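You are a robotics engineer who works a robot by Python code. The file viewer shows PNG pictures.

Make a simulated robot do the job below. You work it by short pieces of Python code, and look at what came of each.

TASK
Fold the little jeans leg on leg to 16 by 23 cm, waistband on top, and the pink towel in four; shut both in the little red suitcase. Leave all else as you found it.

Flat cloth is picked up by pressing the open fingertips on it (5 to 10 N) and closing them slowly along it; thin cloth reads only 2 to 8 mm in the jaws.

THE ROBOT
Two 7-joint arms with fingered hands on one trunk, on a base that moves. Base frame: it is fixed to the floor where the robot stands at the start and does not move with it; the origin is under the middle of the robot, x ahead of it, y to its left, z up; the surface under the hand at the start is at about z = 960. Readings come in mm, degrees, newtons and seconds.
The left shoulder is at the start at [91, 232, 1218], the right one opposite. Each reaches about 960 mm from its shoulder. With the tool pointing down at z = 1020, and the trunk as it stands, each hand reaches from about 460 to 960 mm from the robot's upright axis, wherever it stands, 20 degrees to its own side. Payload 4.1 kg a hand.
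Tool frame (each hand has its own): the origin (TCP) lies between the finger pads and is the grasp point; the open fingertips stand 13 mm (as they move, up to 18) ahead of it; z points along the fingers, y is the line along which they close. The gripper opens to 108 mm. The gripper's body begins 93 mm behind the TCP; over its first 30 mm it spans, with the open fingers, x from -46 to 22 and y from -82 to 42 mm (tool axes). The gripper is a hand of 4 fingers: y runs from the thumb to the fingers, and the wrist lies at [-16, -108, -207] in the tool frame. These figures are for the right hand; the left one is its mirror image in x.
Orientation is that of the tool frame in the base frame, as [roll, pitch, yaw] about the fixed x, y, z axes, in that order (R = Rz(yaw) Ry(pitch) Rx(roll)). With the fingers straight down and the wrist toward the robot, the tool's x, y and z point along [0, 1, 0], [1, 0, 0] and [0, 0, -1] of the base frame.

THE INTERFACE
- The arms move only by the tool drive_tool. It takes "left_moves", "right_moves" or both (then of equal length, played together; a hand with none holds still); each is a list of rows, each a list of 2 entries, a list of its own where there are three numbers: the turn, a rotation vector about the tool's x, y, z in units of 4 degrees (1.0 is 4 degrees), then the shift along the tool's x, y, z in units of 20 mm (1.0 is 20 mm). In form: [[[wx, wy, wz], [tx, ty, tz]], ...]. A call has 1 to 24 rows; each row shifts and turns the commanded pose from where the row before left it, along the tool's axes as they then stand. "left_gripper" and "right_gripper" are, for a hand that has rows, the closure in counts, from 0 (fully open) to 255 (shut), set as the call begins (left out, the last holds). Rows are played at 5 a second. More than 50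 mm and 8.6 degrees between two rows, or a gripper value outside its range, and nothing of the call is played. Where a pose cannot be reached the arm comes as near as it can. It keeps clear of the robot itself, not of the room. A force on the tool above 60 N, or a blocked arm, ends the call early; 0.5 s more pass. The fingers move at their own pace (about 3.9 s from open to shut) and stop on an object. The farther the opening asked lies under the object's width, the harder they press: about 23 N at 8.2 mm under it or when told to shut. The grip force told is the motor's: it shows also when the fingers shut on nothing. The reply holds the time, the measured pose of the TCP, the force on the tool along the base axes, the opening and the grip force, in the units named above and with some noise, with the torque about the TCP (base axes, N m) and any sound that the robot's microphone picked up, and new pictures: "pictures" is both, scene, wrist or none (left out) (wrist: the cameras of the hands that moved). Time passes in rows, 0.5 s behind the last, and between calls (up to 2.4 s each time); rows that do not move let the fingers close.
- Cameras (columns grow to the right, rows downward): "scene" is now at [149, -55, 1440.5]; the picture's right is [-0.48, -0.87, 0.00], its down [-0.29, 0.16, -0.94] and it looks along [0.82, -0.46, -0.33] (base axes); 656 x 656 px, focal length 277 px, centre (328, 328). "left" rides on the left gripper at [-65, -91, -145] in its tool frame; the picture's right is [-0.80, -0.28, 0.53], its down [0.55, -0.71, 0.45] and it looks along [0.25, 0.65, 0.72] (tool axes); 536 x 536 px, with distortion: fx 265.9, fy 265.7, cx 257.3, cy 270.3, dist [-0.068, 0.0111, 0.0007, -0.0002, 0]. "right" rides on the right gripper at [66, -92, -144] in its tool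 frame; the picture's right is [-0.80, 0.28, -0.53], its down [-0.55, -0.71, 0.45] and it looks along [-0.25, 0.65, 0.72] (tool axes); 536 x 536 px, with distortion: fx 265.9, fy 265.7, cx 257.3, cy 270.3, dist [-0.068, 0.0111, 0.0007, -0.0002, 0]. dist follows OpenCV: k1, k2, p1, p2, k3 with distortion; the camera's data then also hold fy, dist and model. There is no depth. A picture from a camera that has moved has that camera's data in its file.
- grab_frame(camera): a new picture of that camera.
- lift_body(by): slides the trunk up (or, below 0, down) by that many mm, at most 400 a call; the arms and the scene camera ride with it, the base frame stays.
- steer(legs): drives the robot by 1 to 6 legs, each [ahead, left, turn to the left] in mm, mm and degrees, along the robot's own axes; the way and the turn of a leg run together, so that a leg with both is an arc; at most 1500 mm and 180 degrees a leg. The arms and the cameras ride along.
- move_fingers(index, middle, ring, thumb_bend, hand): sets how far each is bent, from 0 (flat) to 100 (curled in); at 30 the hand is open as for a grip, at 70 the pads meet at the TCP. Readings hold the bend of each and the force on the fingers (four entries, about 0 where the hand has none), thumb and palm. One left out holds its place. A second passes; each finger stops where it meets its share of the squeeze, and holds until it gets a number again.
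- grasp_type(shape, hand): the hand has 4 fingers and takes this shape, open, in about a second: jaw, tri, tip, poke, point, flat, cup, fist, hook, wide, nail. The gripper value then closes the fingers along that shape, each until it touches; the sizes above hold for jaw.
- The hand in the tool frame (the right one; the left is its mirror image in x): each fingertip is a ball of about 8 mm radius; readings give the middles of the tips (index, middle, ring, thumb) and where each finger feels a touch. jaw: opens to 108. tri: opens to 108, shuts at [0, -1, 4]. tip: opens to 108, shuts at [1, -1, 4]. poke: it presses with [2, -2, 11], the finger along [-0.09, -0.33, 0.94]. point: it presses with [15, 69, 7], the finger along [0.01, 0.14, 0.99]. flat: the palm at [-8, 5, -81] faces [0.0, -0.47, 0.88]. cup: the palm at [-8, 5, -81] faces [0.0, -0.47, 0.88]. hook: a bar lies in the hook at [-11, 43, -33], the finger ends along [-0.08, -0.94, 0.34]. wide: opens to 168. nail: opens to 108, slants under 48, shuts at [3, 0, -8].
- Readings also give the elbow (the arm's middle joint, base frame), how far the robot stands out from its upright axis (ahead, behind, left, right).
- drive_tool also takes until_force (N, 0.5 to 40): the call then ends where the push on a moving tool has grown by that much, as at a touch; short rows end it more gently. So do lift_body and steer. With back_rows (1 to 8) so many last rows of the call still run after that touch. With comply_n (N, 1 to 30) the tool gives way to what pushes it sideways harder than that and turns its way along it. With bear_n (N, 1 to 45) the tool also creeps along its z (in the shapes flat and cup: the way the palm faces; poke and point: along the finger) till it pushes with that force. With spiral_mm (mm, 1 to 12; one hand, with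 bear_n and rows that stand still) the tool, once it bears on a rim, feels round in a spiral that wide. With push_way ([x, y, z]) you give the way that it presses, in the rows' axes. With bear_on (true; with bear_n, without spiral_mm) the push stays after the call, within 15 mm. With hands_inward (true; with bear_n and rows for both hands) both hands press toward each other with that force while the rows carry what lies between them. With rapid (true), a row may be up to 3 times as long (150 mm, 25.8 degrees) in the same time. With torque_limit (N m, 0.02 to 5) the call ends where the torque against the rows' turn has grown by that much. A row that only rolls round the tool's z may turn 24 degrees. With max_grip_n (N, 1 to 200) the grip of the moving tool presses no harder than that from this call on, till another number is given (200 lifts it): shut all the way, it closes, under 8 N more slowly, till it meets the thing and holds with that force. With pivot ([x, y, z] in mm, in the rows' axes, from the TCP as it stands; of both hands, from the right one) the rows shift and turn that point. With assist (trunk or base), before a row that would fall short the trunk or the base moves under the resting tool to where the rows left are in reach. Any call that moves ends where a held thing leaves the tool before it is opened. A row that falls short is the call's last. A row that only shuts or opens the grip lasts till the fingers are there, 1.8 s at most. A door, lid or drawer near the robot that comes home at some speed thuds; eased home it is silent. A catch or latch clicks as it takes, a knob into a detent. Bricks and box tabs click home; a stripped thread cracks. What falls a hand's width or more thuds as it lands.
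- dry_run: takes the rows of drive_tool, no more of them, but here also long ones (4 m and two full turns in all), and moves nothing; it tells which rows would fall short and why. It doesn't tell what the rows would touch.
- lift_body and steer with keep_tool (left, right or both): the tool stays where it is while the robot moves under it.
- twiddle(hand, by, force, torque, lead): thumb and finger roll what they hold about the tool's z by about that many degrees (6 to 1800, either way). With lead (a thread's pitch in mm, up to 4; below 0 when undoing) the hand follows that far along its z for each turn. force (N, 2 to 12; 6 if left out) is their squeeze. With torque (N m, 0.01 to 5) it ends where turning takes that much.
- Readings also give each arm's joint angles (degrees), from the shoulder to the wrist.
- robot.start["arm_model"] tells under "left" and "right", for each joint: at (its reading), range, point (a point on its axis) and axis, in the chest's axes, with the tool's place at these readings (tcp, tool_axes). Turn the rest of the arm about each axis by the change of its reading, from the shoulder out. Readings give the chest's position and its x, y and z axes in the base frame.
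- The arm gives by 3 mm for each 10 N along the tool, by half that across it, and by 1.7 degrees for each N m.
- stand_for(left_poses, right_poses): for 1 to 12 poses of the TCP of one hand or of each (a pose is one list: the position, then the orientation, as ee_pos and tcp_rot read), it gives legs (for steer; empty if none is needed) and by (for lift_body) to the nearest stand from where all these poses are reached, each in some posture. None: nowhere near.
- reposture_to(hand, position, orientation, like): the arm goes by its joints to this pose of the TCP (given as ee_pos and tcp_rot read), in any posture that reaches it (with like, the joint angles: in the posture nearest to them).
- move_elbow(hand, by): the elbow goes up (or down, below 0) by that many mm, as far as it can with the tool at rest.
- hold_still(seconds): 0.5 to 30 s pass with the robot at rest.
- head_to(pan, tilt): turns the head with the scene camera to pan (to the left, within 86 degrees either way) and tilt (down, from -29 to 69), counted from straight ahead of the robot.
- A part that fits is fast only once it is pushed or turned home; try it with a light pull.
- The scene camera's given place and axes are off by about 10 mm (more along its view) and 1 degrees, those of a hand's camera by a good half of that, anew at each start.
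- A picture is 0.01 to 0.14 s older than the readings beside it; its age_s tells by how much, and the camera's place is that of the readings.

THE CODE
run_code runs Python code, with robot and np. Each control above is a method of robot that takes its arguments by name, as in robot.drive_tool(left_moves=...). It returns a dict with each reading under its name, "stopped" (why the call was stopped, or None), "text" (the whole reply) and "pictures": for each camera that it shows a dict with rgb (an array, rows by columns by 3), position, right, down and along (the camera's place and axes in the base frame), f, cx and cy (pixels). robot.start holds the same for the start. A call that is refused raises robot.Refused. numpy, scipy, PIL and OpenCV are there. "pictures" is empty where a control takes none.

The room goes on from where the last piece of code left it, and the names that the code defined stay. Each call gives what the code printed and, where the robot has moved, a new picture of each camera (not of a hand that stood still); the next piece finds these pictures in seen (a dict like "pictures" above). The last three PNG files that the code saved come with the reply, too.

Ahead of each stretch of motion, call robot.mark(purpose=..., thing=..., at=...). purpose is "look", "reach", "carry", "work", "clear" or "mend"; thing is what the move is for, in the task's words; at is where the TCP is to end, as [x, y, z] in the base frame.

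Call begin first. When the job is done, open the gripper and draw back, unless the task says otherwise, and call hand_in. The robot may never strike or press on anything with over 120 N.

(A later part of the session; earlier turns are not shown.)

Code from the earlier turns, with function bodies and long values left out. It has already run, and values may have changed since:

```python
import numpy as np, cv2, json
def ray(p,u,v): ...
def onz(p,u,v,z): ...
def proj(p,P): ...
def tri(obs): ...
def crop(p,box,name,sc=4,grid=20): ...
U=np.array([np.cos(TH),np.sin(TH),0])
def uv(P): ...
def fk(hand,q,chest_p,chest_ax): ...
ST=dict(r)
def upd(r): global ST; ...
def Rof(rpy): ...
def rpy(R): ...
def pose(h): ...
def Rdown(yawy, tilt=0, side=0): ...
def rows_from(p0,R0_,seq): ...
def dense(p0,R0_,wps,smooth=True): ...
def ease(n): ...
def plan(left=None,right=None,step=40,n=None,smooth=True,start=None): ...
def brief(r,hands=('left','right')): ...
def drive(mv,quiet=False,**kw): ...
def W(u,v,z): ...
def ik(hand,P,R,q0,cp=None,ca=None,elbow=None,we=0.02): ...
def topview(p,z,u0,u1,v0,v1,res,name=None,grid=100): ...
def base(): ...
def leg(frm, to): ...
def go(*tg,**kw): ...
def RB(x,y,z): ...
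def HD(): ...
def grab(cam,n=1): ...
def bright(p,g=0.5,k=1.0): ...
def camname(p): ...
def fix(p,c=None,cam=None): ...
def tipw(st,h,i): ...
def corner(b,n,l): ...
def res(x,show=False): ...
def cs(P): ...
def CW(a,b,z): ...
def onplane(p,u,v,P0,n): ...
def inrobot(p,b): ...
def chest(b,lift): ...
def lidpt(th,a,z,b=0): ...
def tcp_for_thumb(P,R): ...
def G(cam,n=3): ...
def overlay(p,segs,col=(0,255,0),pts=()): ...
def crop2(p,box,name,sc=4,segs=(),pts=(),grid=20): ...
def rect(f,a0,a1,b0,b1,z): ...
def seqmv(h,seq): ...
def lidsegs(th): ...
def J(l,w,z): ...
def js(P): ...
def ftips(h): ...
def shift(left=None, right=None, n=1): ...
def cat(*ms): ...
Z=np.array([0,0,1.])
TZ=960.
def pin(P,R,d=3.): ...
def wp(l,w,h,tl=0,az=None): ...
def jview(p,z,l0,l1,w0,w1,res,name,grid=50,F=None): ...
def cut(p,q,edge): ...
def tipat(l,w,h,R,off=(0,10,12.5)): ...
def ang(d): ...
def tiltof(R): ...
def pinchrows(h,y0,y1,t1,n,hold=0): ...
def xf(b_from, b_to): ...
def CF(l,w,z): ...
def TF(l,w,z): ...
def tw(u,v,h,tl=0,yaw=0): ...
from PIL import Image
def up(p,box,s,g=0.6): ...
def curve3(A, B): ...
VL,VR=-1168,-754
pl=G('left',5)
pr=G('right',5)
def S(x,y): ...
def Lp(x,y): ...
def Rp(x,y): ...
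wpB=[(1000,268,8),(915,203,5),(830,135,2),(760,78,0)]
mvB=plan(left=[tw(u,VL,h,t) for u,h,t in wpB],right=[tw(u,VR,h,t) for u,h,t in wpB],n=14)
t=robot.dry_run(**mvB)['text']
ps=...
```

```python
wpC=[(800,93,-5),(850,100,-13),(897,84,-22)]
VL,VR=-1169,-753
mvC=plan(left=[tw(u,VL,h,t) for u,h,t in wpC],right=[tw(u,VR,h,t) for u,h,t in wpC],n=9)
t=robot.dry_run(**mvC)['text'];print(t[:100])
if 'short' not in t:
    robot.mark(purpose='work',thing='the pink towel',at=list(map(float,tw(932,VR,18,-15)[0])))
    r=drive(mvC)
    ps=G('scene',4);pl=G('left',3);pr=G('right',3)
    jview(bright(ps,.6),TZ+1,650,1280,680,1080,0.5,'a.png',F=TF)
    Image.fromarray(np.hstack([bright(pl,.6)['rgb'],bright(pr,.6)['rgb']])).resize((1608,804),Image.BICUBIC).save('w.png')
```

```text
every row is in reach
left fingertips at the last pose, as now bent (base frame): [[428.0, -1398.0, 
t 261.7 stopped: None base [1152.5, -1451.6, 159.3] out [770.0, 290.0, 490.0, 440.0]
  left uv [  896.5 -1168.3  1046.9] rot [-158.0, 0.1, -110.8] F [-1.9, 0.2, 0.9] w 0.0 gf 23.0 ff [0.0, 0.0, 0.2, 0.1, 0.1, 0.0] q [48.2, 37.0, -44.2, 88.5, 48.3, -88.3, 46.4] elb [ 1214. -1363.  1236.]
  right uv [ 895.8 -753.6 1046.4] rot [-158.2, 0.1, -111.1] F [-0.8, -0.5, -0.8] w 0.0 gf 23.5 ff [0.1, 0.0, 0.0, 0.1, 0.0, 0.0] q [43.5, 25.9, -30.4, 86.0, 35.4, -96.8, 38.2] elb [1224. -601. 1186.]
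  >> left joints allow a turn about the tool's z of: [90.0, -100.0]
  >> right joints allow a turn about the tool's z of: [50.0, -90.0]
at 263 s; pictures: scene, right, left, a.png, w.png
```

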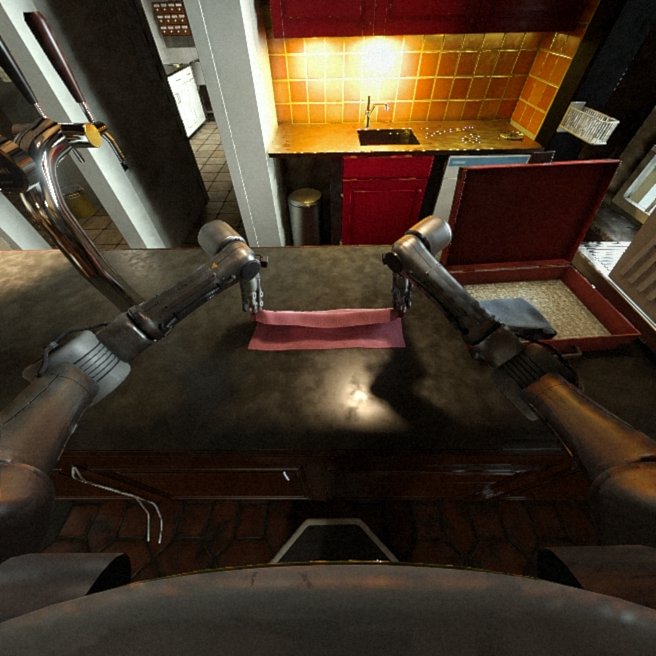

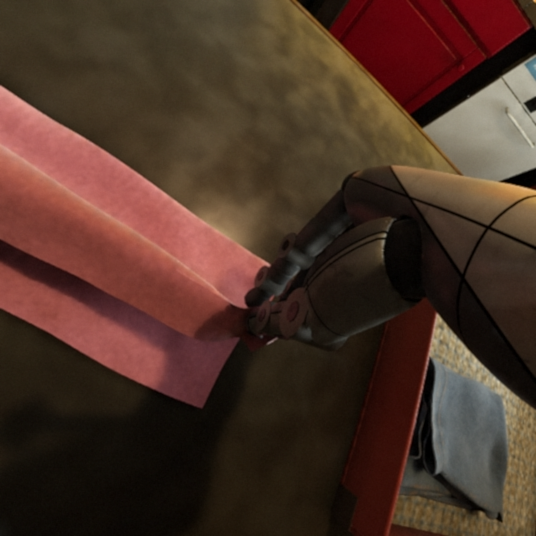

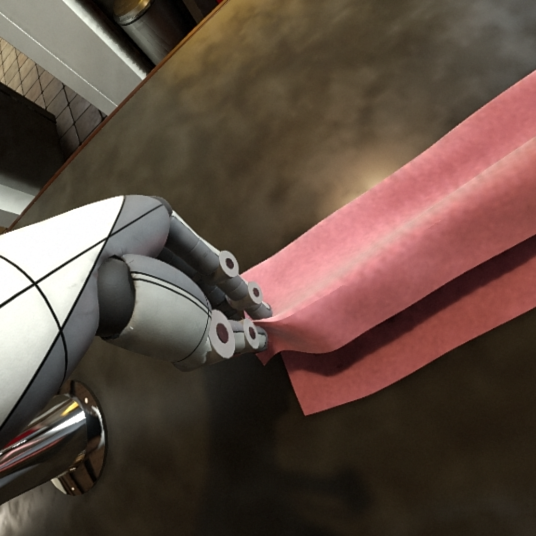

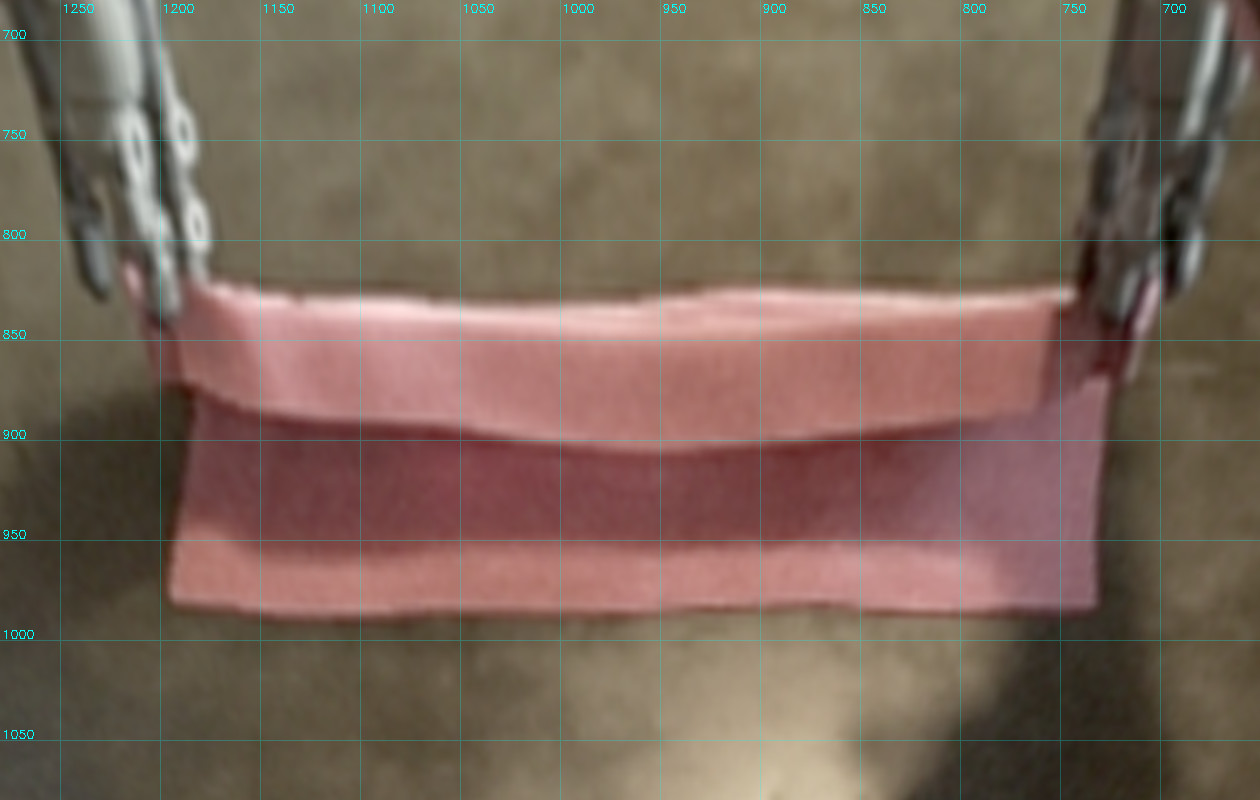

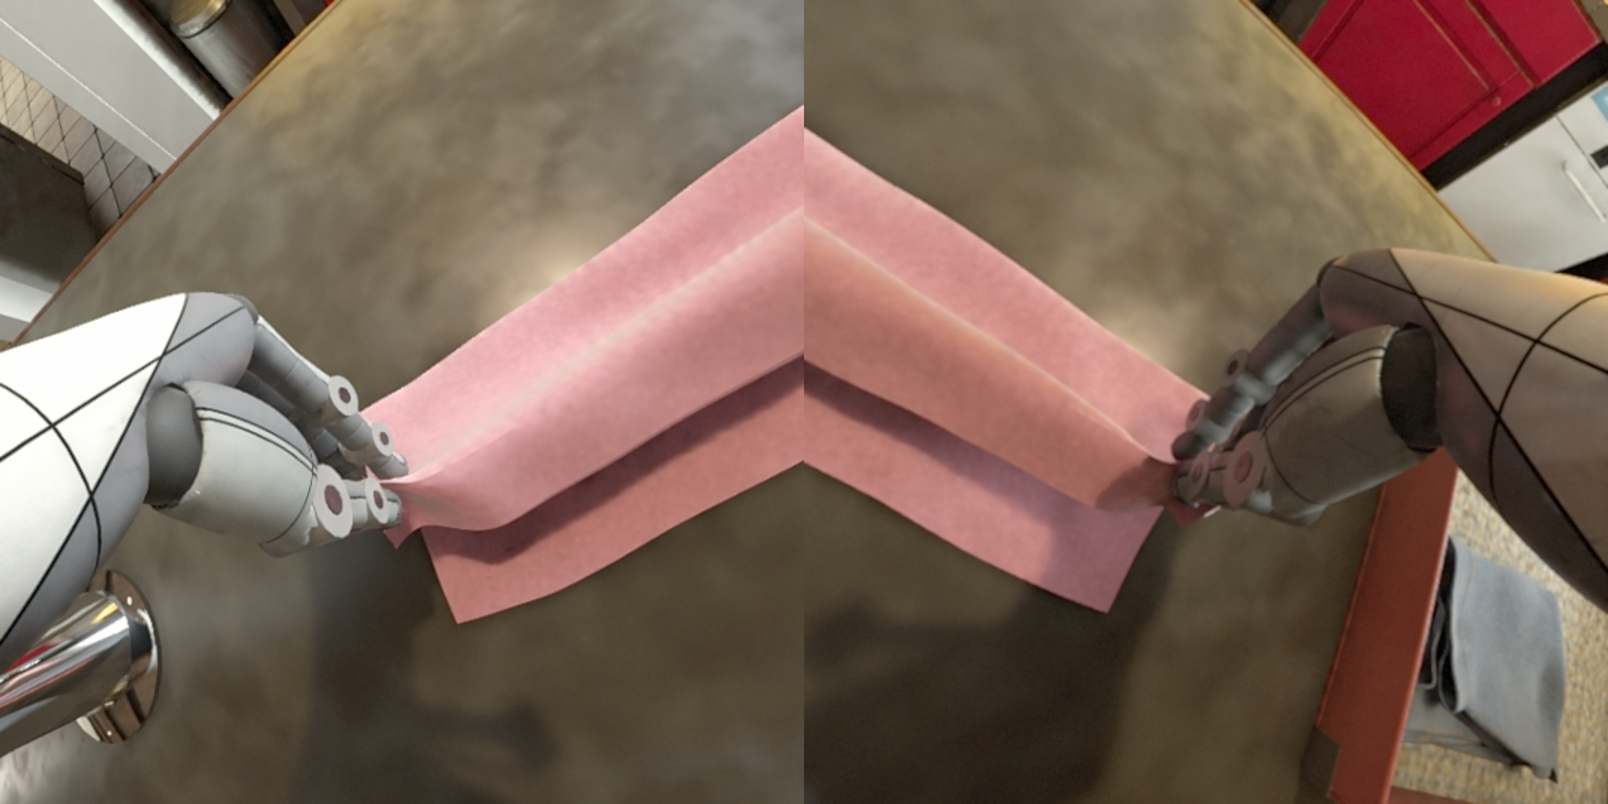

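```python
def SJ(l,w,z=None):
    px=proj(ps,np.array([TF(l,w,TZ+1 if z is None else z)]))[0];return (ps,px[0],px[1])
def Lp(x,y): return (pl,x/1.5-.17,y/1.5-.17)
def Rp(x,y): return (pr,(x-804)/1.5-.17,y/1.5-.17)
print('flap left')
curve3([SJ(1150,886),SJ(1100,890),SJ(1050,894),SJ(1020,899)],[Lp(430,525),Lp(490,529),Lp(510,523),Lp(560,492),Lp(650,440),Lp(730,393),Lp(803,353)])
print('flap right')
curve3([SJ(790,888),SJ(850,897),SJ(880,901),SJ(900,903)],[Rp(1150,510),Rp(1110,507),Rp(1050,480),Rp(970,440),Rp(880,392),Rp(805,358)])
print('fold left')
curve3([SJ(1100,826),SJ(1050,828),SJ(1000,828)],[Lp(365,412),Lp(420,377),Lp(500,319),Lp(600,250),Lp(700,180),Lp(803,105)])
print('fold right')
curve3([SJ(800,826),SJ(850,825),SJ(900,823)],[Rp(1205,395),Rp(1130,345),Rp(1030,268),Rp(920,198),Rp(805,128)])
for z in (965,975):
    print(z,[uv(onz(*o,z)).round(0)[:2] for o in (Lp(365,412),Lp(500,319),Lp(700,180),Lp(803,105),Rp(805,128),Rp(1030,268),Rp(1205,395))])
print('near corners',uv(onz(*Lp(458,624),962)),uv(onz(*Rp(1108,612),962)))
print('TL',tri([SJ(1198,870),Lp(398,548)]), uv(tri([SJ(1198,870),Lp(398,548)])[0]), uv(tri([SJ(717,868),Rp(1182,523)])[0]))
```

```text
flap left
[  936. -1132.  1019.] [0. 0.]
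[  937. -1088.  1015.] [0. 0.]
[  937. -1042.  1011.] [0. 0.]
[  937. -1015.  1006.] [0. 0.]
flap right
[ 930. -802. 1010.] [0. 0.]
[ 932. -856. 1003.] [0.1 0.1]
[ 933. -884.  999.] [0.1 0.1]
[ 935. -903.  999.] [0.1 0.1]
fold left
[  838. -1097.   974.] [0.1 0.1]
[  837. -1049.   970.] [0. 0.]
[ 837. -999.  971.] [0.1 0.1]
fold right
[ 837. -803.  972.] [0. 0.]
[ 833. -851.  969.] [0.1 0.1]
[ 832. -901.  970.] [0.1 0.1]
965 [array([  833., -1180.]), array([  834., -1074.]), array([ 835., -940.]), array([ 833., -877.]), array([  835., -1016.]), array([ 829., -879.]), array([ 833., -744.])]
975 [array([  837., -1177.]), array([  838., -1075.]), array([ 839., -946.]), array([ 837., -886.]), array([  839., -1008.]), array([ 833., -877.]), array([ 837., -747.])]
near corners [  975.99 -1193.94   962.  ] [ 979.48 -733.52  962.  ]
TL (array([  449.47, -1426.96,  1021.23]), [np.float64(2.0466621938028675), np.float64(2.0466621938030913)]) [  922.8  -1177.58  1021.23] [ 918.23 -738.17 1016.53]
at 263 s; pictures: none, as the robot has not moved
```

```python
wpD=[(919,60,-22),(931,38,-19),(936,21,-14)]
mvD=plan(left=[tw(u,VL,h,t) for u,h,t in wpD],right=[tw(u,VR,h,t) for u,h,t in wpD],n=7)
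r=drive(mvD)
ps=G('scene',4);pl=G('left',3);pr=G('right',3)
jview(bright(ps,.6),TZ+5,650,1280,760,1060,0.5,'a.png',F=TF)
Image.fromarray(np.hstack([bright(pl,.6)['rgb'],bright(pr,.6)['rgb']])).resize((1608,804),Image.BICUBIC).save('w.png')
a=jview(bright(pl,.6),TZ+5,960,1280,780,1040,0.4,None,F=TF);b=jview(bright(pr,.6),TZ+5,640,960,780,1040,0.4,None,F=TF)
Image.fromarray(np.hstack([a,b])).save('b.png')
```

```text
t 268.7 stopped: None base [1152.5, -1451.6, 159.3] out [720.0, 290.0, 520.0, 460.0]
  left uv [  935.2 -1168.9   984.1] rot [-165.9, 0.1, -110.1] F [-0.2, 1.5, 3.6] w 0.0 gf 22.9 ff [0.0, 0.1, 0.0, 0.0, 0.0, 0.1] q [37.0, 38.3, -46.4, 97.7, 34.9, -80.2, 52.5] elb [ 1269. -1386.  1187.]
  right uv [ 934.8 -753.   984.2] rot [-166.0, 0.1, -110.4] F [-0.2, -1.5, 2.0] w 0.0 gf 23.2 ff [0.0, 0.0, 0.0, 0.0, 0.1, 0.1] q [31.9, 27.3, -33.8, 95.6, 25.7, -87.2, 41.6] elb [1285. -577. 1137.]
  >> left joints allow a turn about the tool's z of: [120.0, -130.0]
  >> right joints allow a turn about the tool's z of: [60.0, -110.0]
at 269 s; pictures: scene, right, left, a.png, w.png, b.png
```

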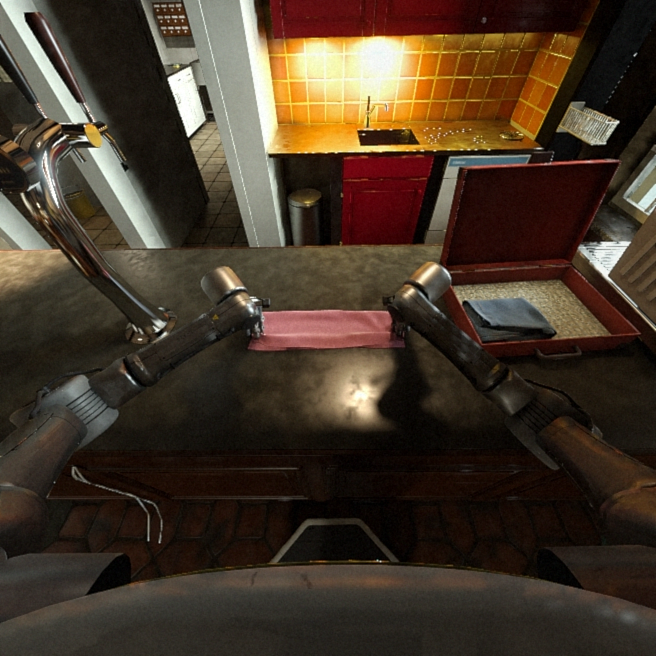

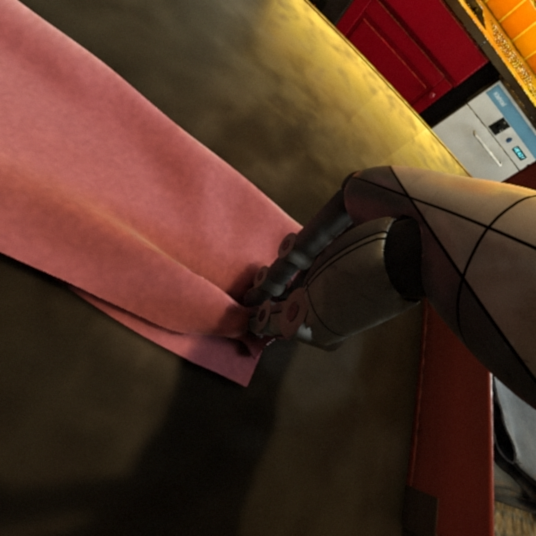

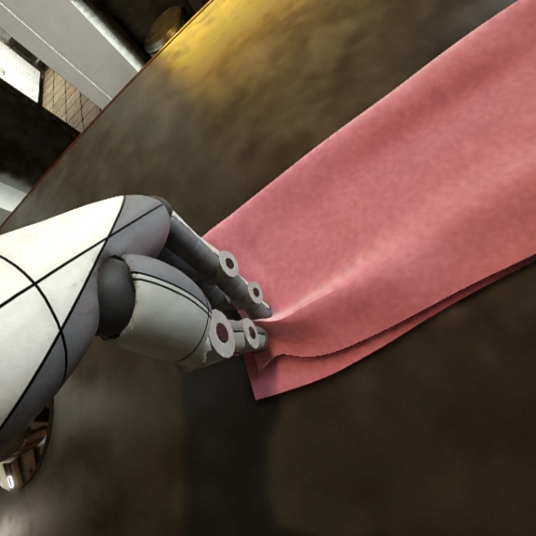

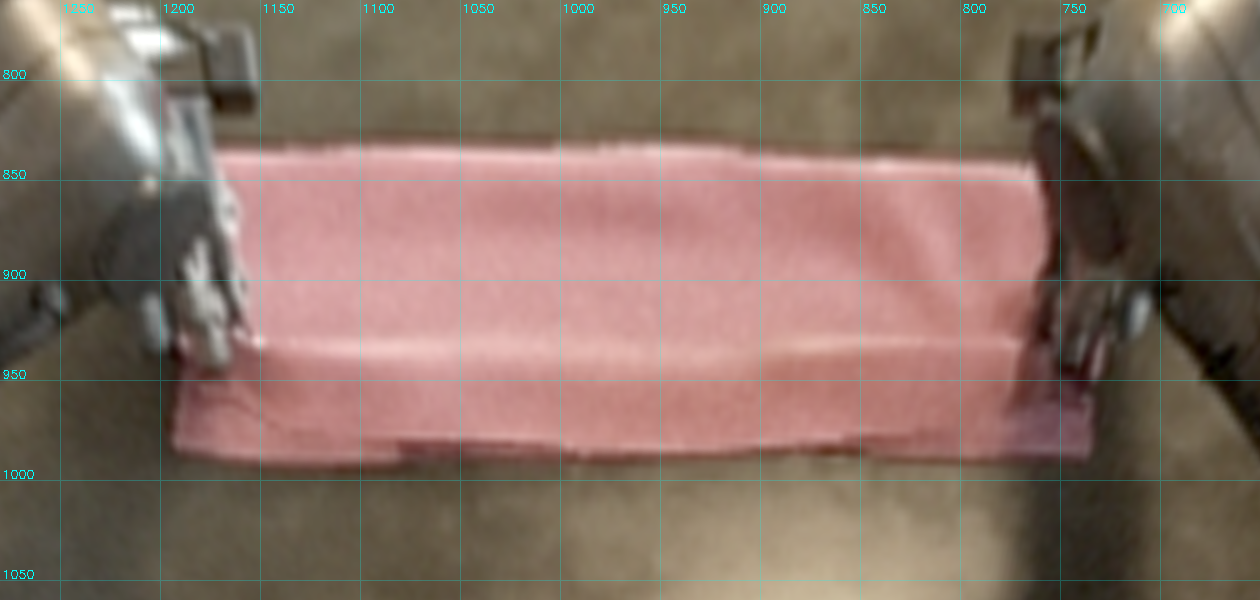

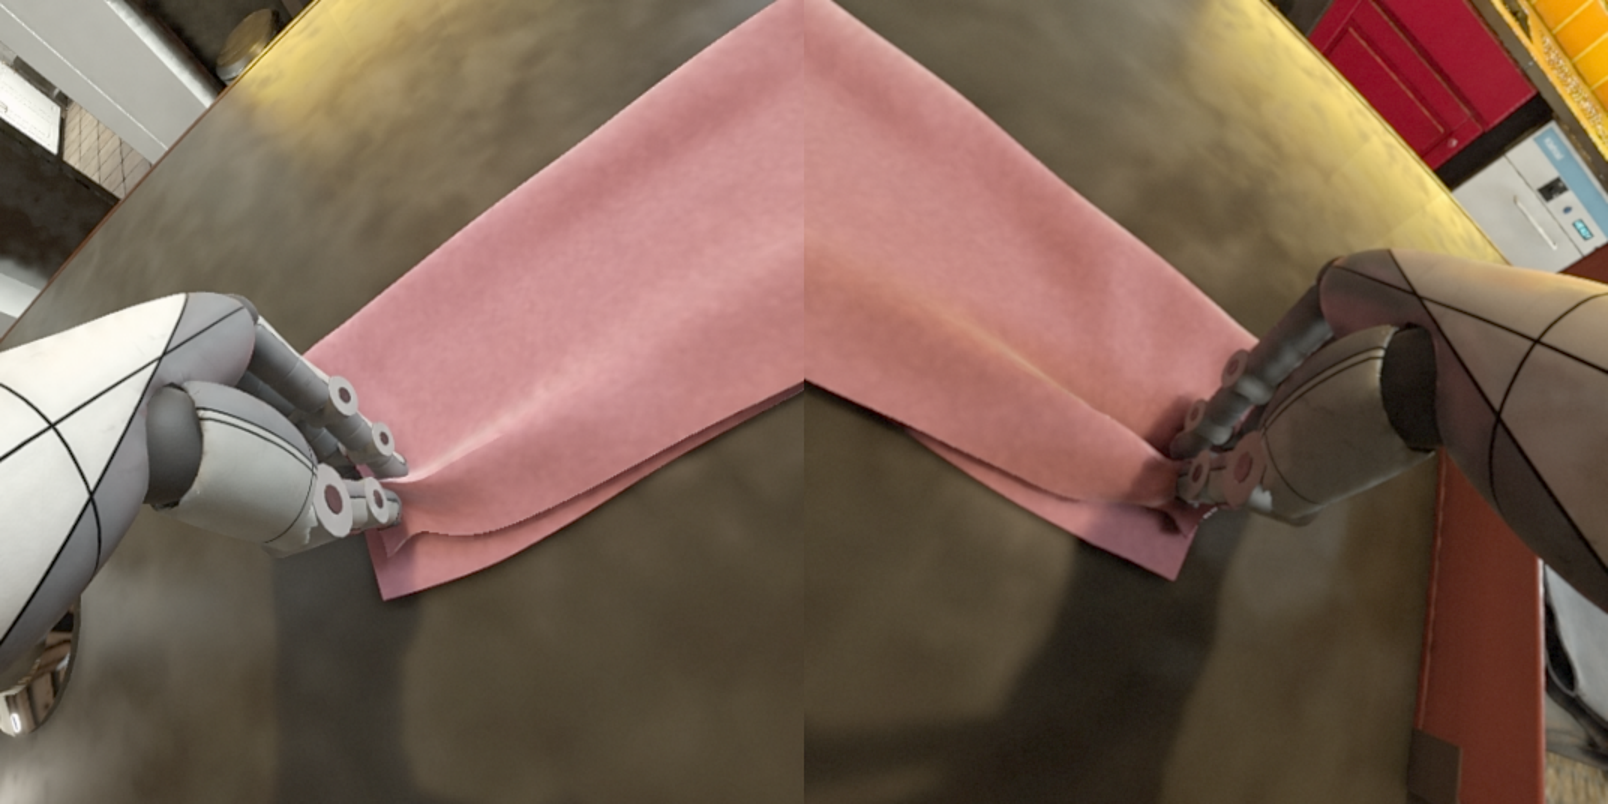

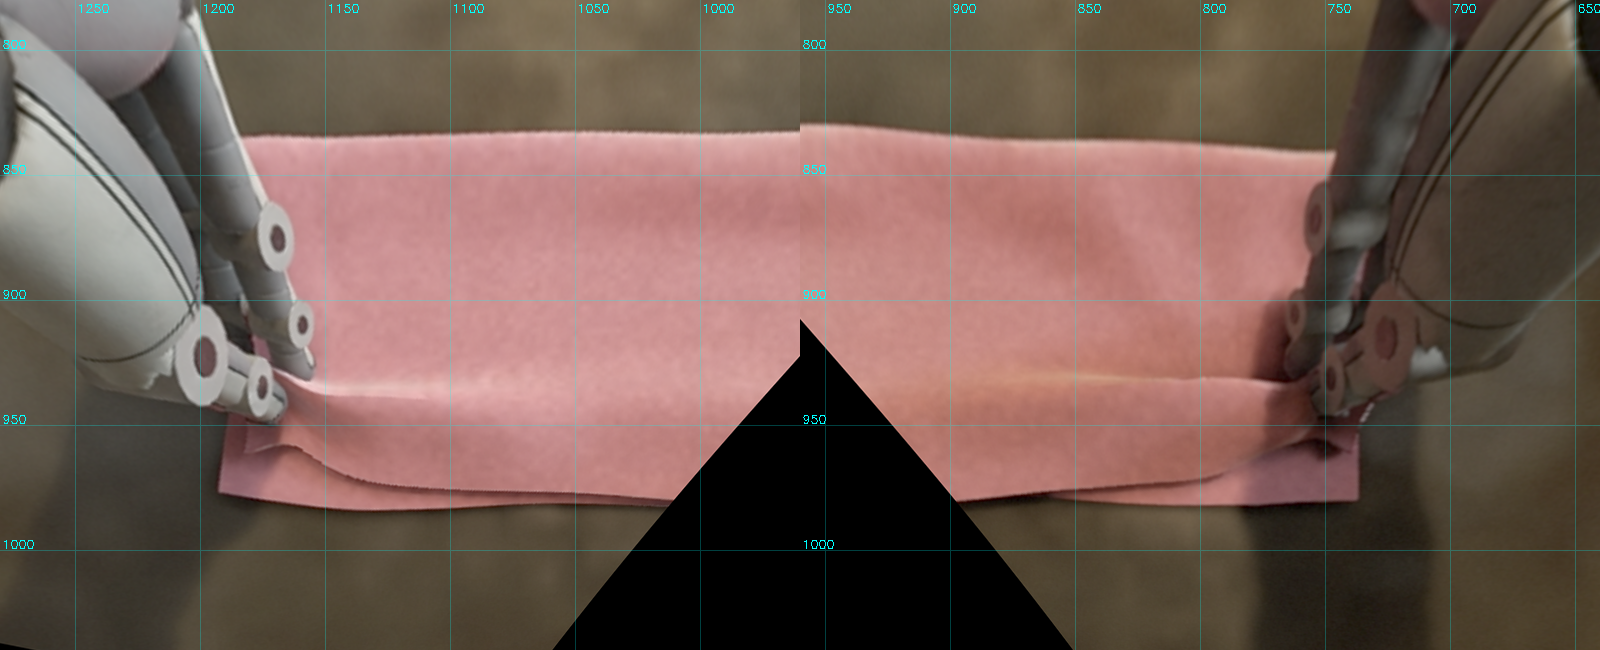

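```python
robot.mark(purpose='clear',thing='the pink towel',at=list(map(float,tw(965,VR,110,0)[0])))
# open ~42 mm with the fingers standing still, thumb going outward
def openrows(h,n,dy,dz):
    p,R=pose(h);seq=[(p+(U*dy+Z*dz)*k/n,R) for k in range(1,n+1)]
    return seq
mv={}
for h,v in (('left',VL),('right',VR)):
    p,R=pose(h);seq=openrows(h,7,19,4)
    m=plan(**{h:[tw(960,v,50,-9),tw(965,v,115,0)]},n=5,start={h:seq[-1]})
    mv[h+'_moves']=rows_from(p,R,seq)+m[h+'_moves']
r=drive(mv,left_gripper=137,right_gripper=137)
ps=G('scene',4);pl=G('left',3);pr=G('right',3)
jview(bright(ps,.6),TZ+5,650,1280,760,1060,0.5,'a.png',F=TF)
a=jview(bright(pl,.6),TZ+5,960,1280,780,1040,0.4,None,F=TF);b=jview(bright(pr,.6),TZ+5,640,960,780,1040,0.4,None,F=TF)
Image.fromarray(np.hstack([a,b])).save('b.png')
```

```text
t 271.6 stopped: None base [1152.5, -1451.6, 159.3] out [700.0, 290.0, 550.0, 480.0]
  left uv [  965.1 -1168.6  1078.4] rot [180.0, -0.3, -110.8] F [0.6, -0.8, -1.2] w 50.5 gf 0.1 ff [0.0, 0.0, 0.0, 0.0, 0.0, 0.0] q [32.8, 44.6, -43.3, 118.5, 24.2, -84.4, 59.5] elb [ 1299. -1426.  1196.]
  right uv [ 965.  -752.7 1077.8] rot [179.8, 0.1, -110.5] F [-0.1, 0.1, 0.1] w 50.2 gf 0.1 ff [0.1, 0.0, 0.0, 0.0, 0.0, 0.0] q [27.0, 30.9, -31.4, 116.6, 16.5, -91.6, 46.0] elb [1315. -549. 1132.]
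  >> left joints allow a turn about the tool's z of: [230.0, -100.0]
  >> right joints allow a turn about the tool's z of: [40.0, -240.0]
at 272 s; pictures: scene, right, left, a.png, b.png
```

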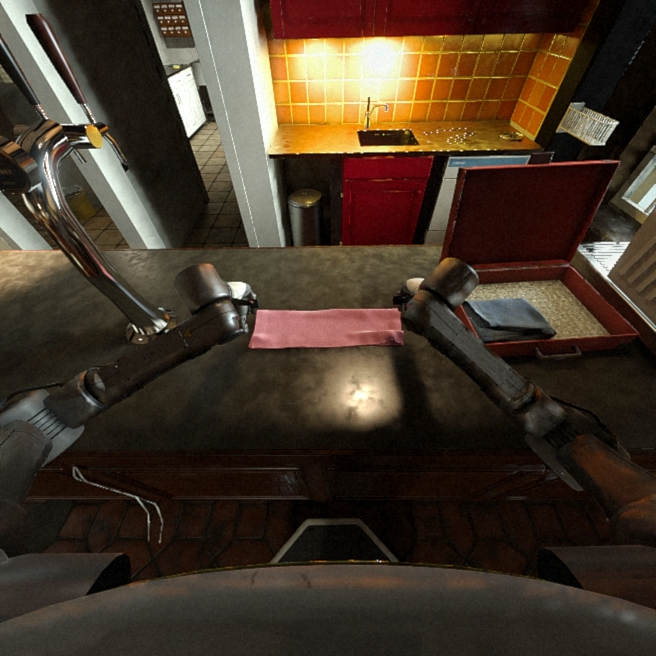

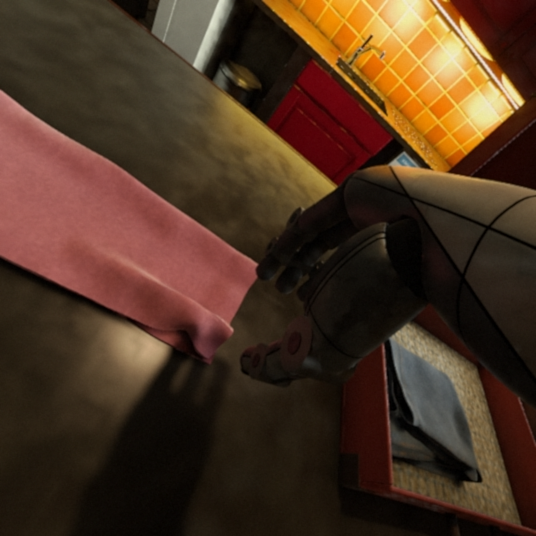

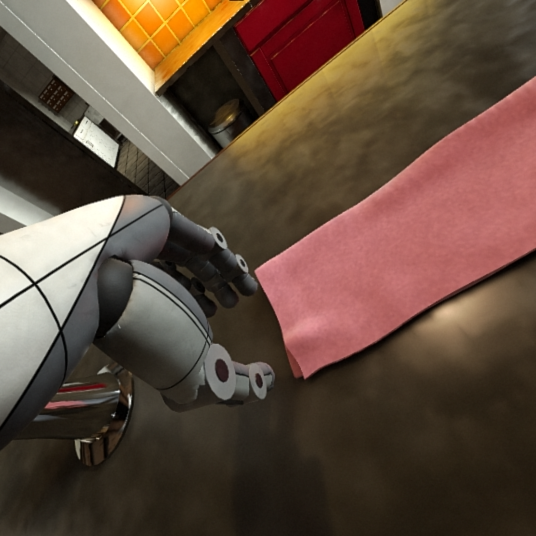

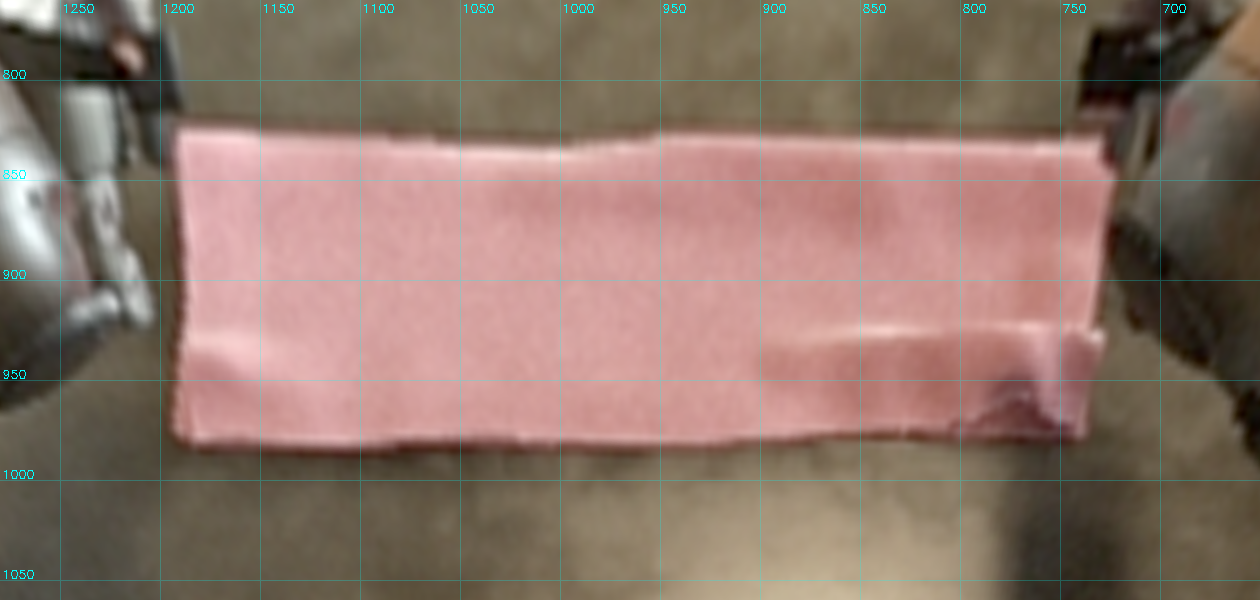

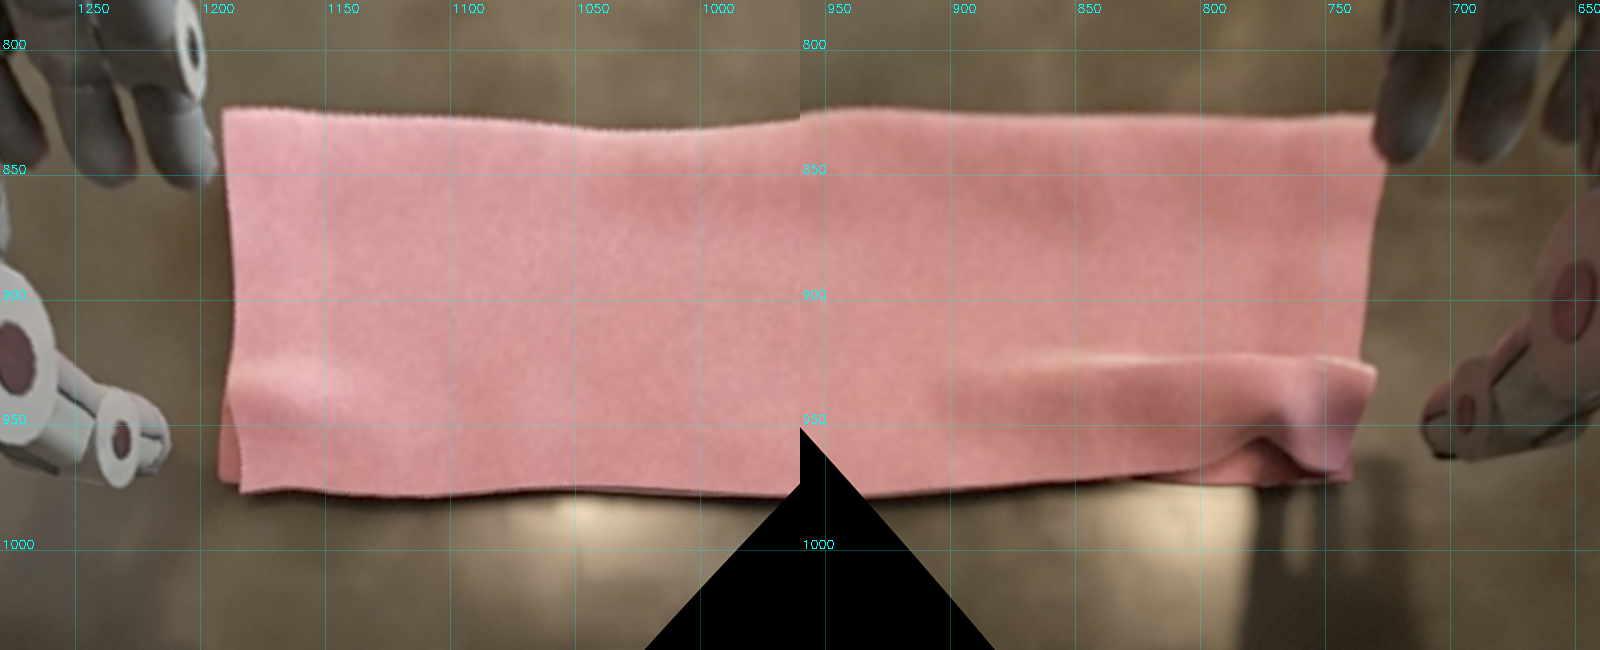

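```python
pr=G('right',8);ps=G('scene',8)
up(pr,(100,270,260,380),9,0.5).save('c.png')
up(ps,(355,315,415,355),22,0.55).save('a.png')
```

```text
at 272 s; pictures: c.png, a.png
```

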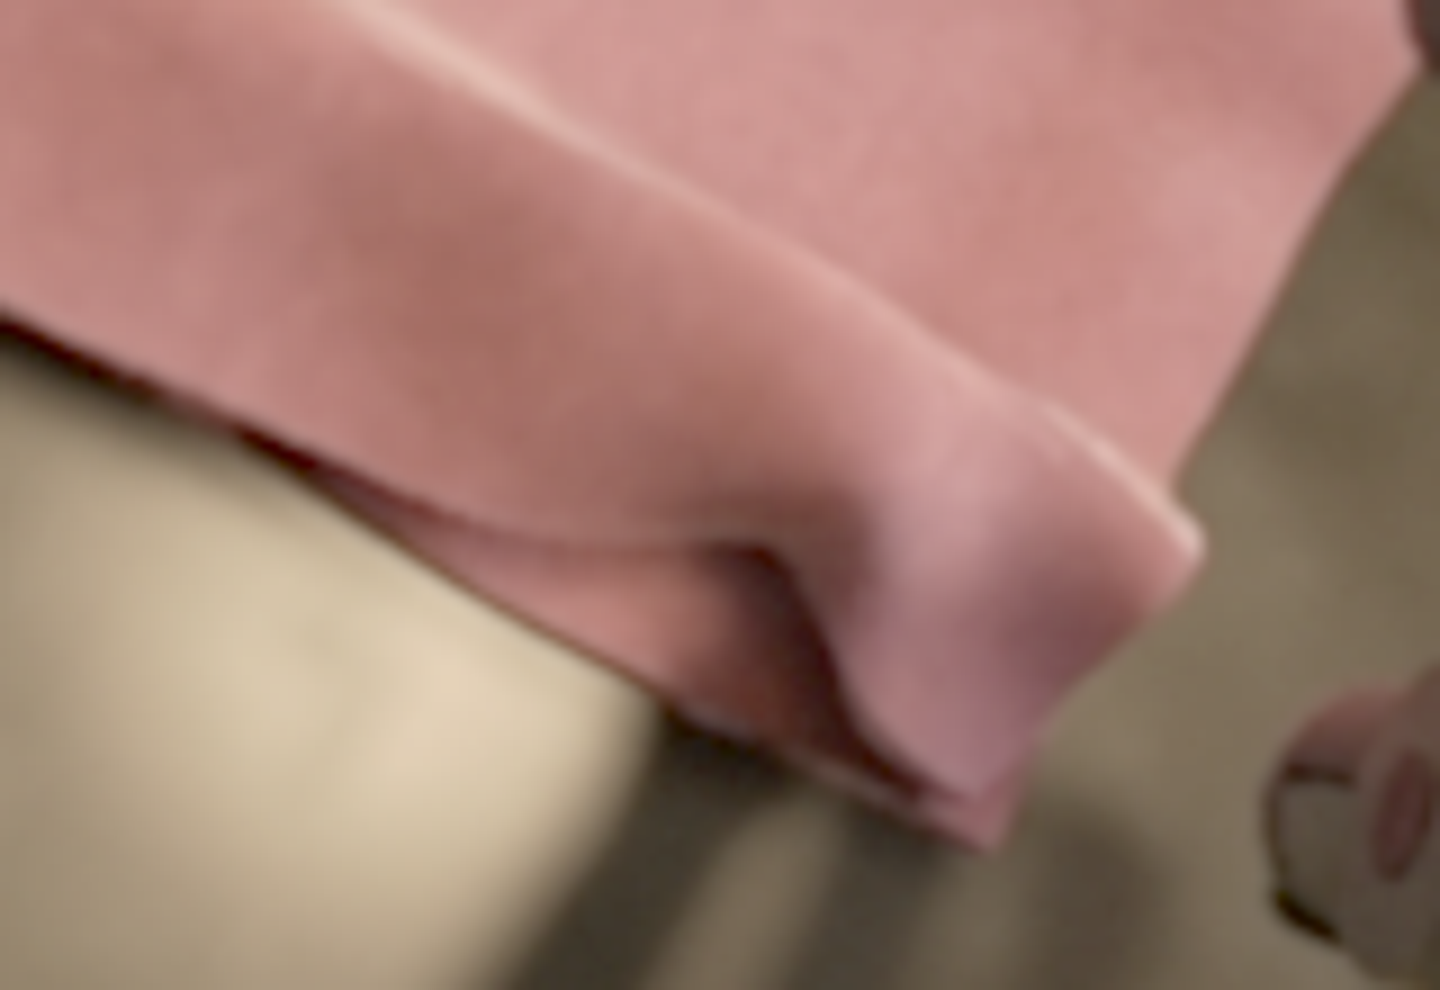

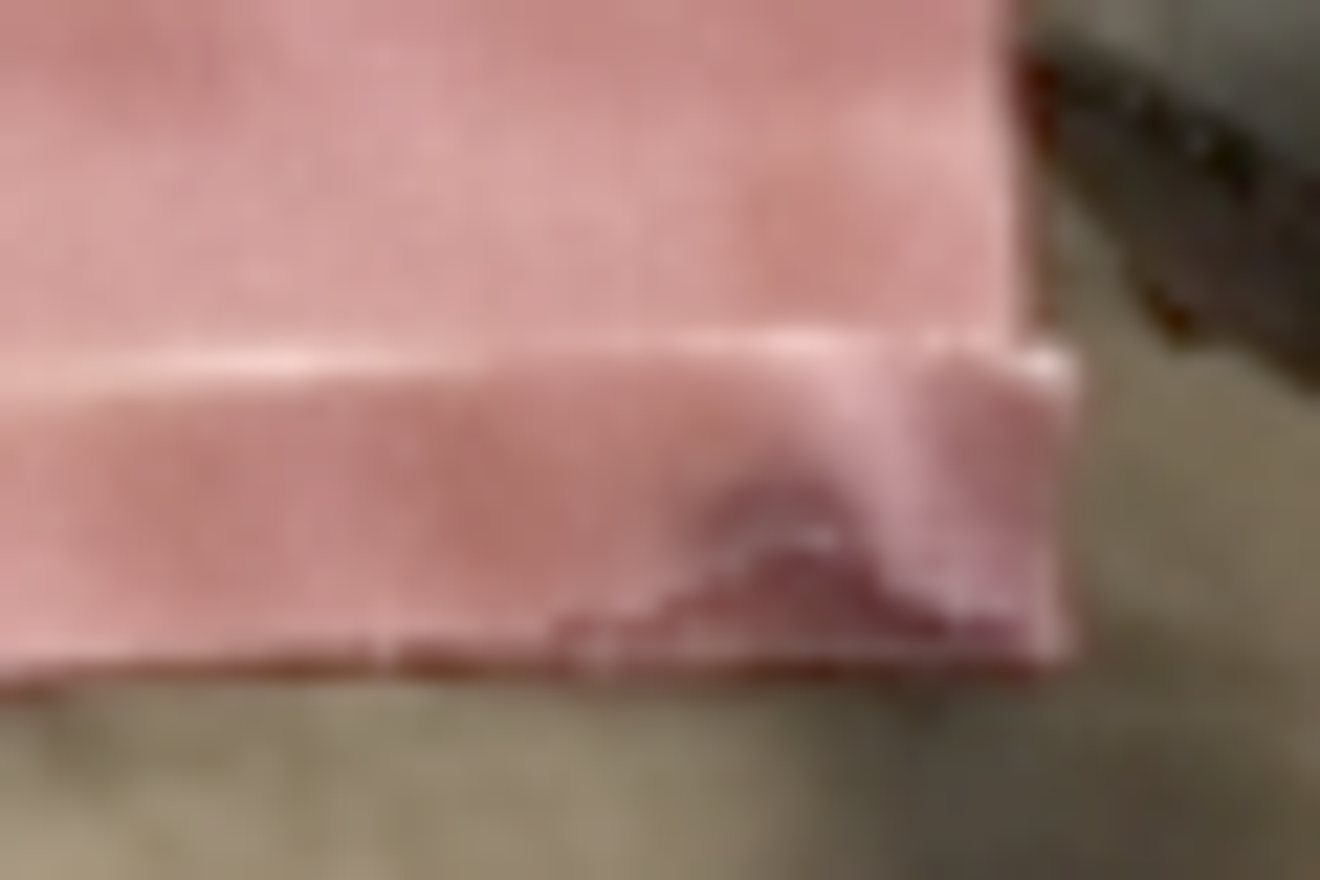

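```python
UT=899
def tr(v,h,tl=0,u=None,yaw=90): return tw(UT if u is None else u,v,h,tl,yaw)
lw=[tw(1040,-1260,190,10,-10),tw(1100,-1350,230,20,-10)]
m1=plan(left=lw,right=[tw(935,-765,105,0,45),tr(-779,60)],n=14)
print(robot.dry_run(**m1)['text'][:300])
for tl in (-25,-35,-45):
    m2=plan(right=[tr(-779,15),tr(-830,110,-5),tr(-950,165,-20),tr(-1070,110,tl*.85),tr(-1130,32,tl)],start={'right':tr(-779,60)},n=20)
    # coarse rows for the dry run
    seq=[tw(935,-765,105,0,45),tr(-779,60),tr(-779,15),tr(-830,110,-5),tr(-950,165,-20),tr(-1070,110,tl*.85),tr(-1130,32,tl),tr(-1165,45,tl)]
    rows=rows_from(*pose('right'),seq)
    lrows=rows_from(*pose('left'),lw)+[[[0,0,0],[0,0,0]]]*(len(rows)-2)
    print(tl,robot.dry_run(right_moves=rows,left_moves=lrows)['text'][:420])
```

```text
every row is in reach
left fingertips at the last pose, as now bent (base frame): [[532.0, -1628.0, 1200.0], [523.0, -1644.0, 1200.0], [515.0, -1660.0, 1203.0], [580.0, -1669.0, 1178.0]]
right fingertips at the last pose, as now bent (base frame): [[565.0, -1079.0, 1019.0], [547.0, -1072.0, 1019.0],
-25 right hand would fall short: row 7, 8 (row 7: the arm is stretched; short by 57.0 mm and 2.0 degrees; no clear posture reaches the last pose from here; it does with the base 71.0 mm ahead and 71.0 to the left and the trunk moved by -150.0; with assist the robot looks for a place from which the rows are in reach)
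left fingertips at the last pose, as now bent (base frame): [[532.0, -1628.0, 1200.0], [523.0, -1644.0, 12
-35 right hand would fall short: row 7, 8 (row 7: the arm would meet the robot's body; short by 88.0 mm and 5.0 degrees; no clear posture reaches the last pose from here; it does with the base 141.0 mm ahead and 141.0 to the left; with assist the robot looks for a place from which the rows are in reach)
left fingertips at the last pose, as now bent (base frame): [[532.0, -1628.0, 1200.0], [523.0, -1644.0, 1200.0], [515.0
-45 right hand would fall short: row 6, 7, 8 (row 6: the arm is stretched; short by 16.0 mm and 2.0 degrees; no clear posture reaches the last pose from here; it does with the base 141.0 mm ahead and 141.0 to the left and the trunk moved by -150.0; with assist the robot looks for a place from which the rows are in reach)
left fingertips at the last pose, as now bent (base frame): [[532.0, -1628.0, 1200.0], [523.0, -1644.
at 272 s; pictures: scene
```

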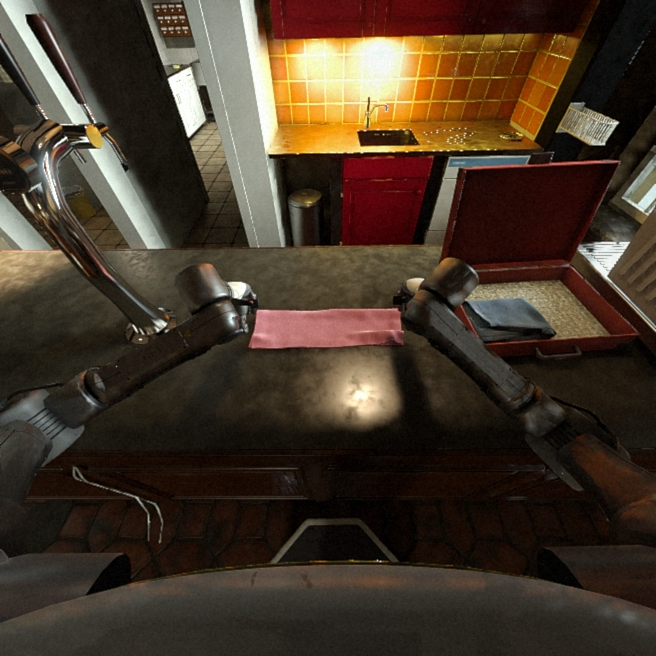

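```python
P,R=pose('right');print((np.array(ftips('right'))-P)@R)
print([k for k in ST.keys()])
lw=[tw(1020,-1230,160,8,-5),tw(1075,-1290,200,15,-10)]
RM=lambda h,tl=0: tw(902,-961,h,tl,91)
m1=plan(left=lw,right=[tw(935,-850,105,0,45),tw(905,-945,70,0,85),RM(45)],n=14)
print(robot.dry_run(**m1)['text'][:200])
seq=[tw(935,-850,105,0,45),RM(45),RM(12),RM(270),tw(980,-900,290,0,45),tw(1030,-800,290,0,0)]
rows=rows_from(*pose('right'),seq)
lrows=rows_from(*pose('left'),lw)+[[[0,0,0],[0,0,0]]]*(len(rows)-2)
print(robot.dry_run(right_moves=rows,left_moves=lrows)['text'][:420])
```

```text
[[  8.6  32.5   3.9]
 [ -9.8  32.8   3.9]
 [-27.8  33.    0.4]
 [ -2.9 -34.1   2.8]]
['stopped', 'text', 'clock', 'left_ee_pos', 'left_tcp_rot', 'left_contact_force', 'left_wrist_torque', 'left_grip_width', 'left_grasp_force', 'left_shape', 'left_bend', 'left_finger forces', 'left_fingertips', 'left_joint angles', 'left_elbow', 'right_ee_pos', 'right_tcp_rot', 'right_contact_force', 'right_wrist_torque', 'right_grip_width', 'right_grasp_force', 'right_shape', 'right_bend', 'right_finger forces', 'right_fingertips', 'right_joint angles', 'right_elbow', 'trunk travel left (down, up)', 'robot x, y, heading', 'stands out', 'chest position', 'chest axes', 'head pan, tilt', 'pictures', "left joints allow a turn about the tool's z of", "right joints allow a turn about the tool's z of", 'cut short', 'right_touch', 'stopped in row 1 (right hand)', 'left_mean force', 'right_mean force']
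every row is in reach
left fingertips at the last pose, as now bent (base frame): [[529.0, -1563.0, 1167.0], [520.0, -1578.0, 1167.0], [512.0, -1595.0, 1171.0], [578.0, -1605.0, 1151.0]]
right fingert
every row is in reach
left fingertips at the last pose, as now bent (base frame): [[529.0, -1563.0, 1167.0], [520.0, -1578.0, 1167.0], [512.0, -1594.0, 1171.0], [578.0, -1605.0, 1151.0]]
right fingertips at the last pose, as now bent (base frame): [[649.0, -1108.0, 1249.0], [656.0, -1090.0, 1249.0], [661.0, -1073.0, 1253.0], [714.0, -1120.0, 1251.0]]
at 272 s; pictures: scene
```

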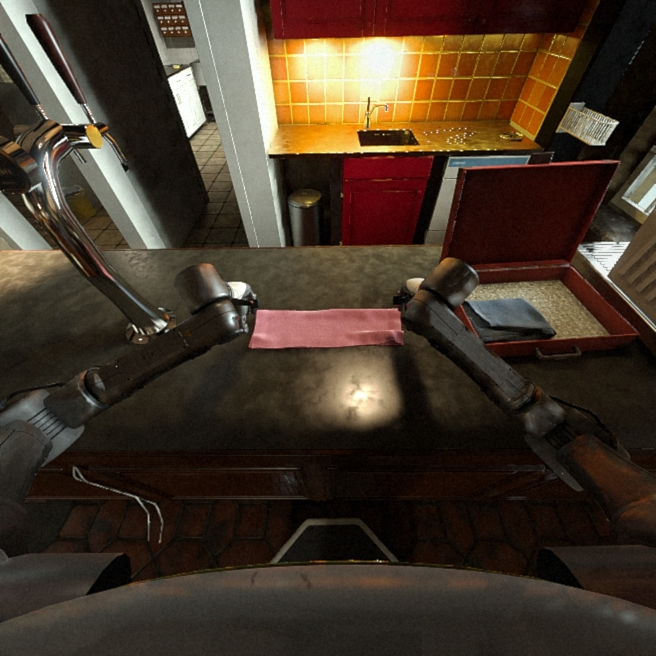

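```python
lw=[tw(1010,-1200,145,5,-5),tw(1065,-1245,175,12,-10)]
RM=lambda h,tl=1: tw(902,-961.5,h,tl,89.5)
robot.mark(purpose='reach',thing='the pink towel',at=list(map(float,RM(14)[0])))
m1=plan(left=lw,right=[tw(935,-850,108,0,45),tw(906,-942,72,1,84),RM(38)],n=14)
r=drive(m1,right_gripper=120)
ps=G('scene',3);pl=G('left',2);pr=G('right',3)
jview(bright(pr,.6),TZ+5,650,1280,760,1060,0.5,'a.png',F=TF)
```

```text
t 275.0 stopped: None base [1152.5, -1451.6, 159.3] out [760.0, 290.0, 660.0, 370.0]
  left uv [ 1066.  -1245.7  1137.6] rot [168.2, -0.1, -120.4] F [0.2, 0.7, -0.9] w 50.5 gf 0.1 ff [0.1, 0.0, 0.1, 0.0, 0.1, 0.1] q [10.7, 64.8, -29.7, 141.3, 21.1, -68.2, 56.3] elb [ 1439. -1531.  1247.]
  right uv [ 901.9 -962.3 1001.2] rot [179.0, -0.2, -21.3] F [0.6, -0.4, 0.8] w 55.9 gf 0.0 ff [0.0, 0.0, 0.1, 0.0, 0.1, 0.0] q [53.4, 18.9, -44.5, 70.2, 76.8, -69.3, -46.6] elb [1182. -666. 1219.]
  >> left joints allow a turn about the tool's z of: [250.0, -50.0]
  >> right joints allow a turn about the tool's z of: [160.0, -30.0]
at 275 s; pictures: scene, right, left, a.png
```

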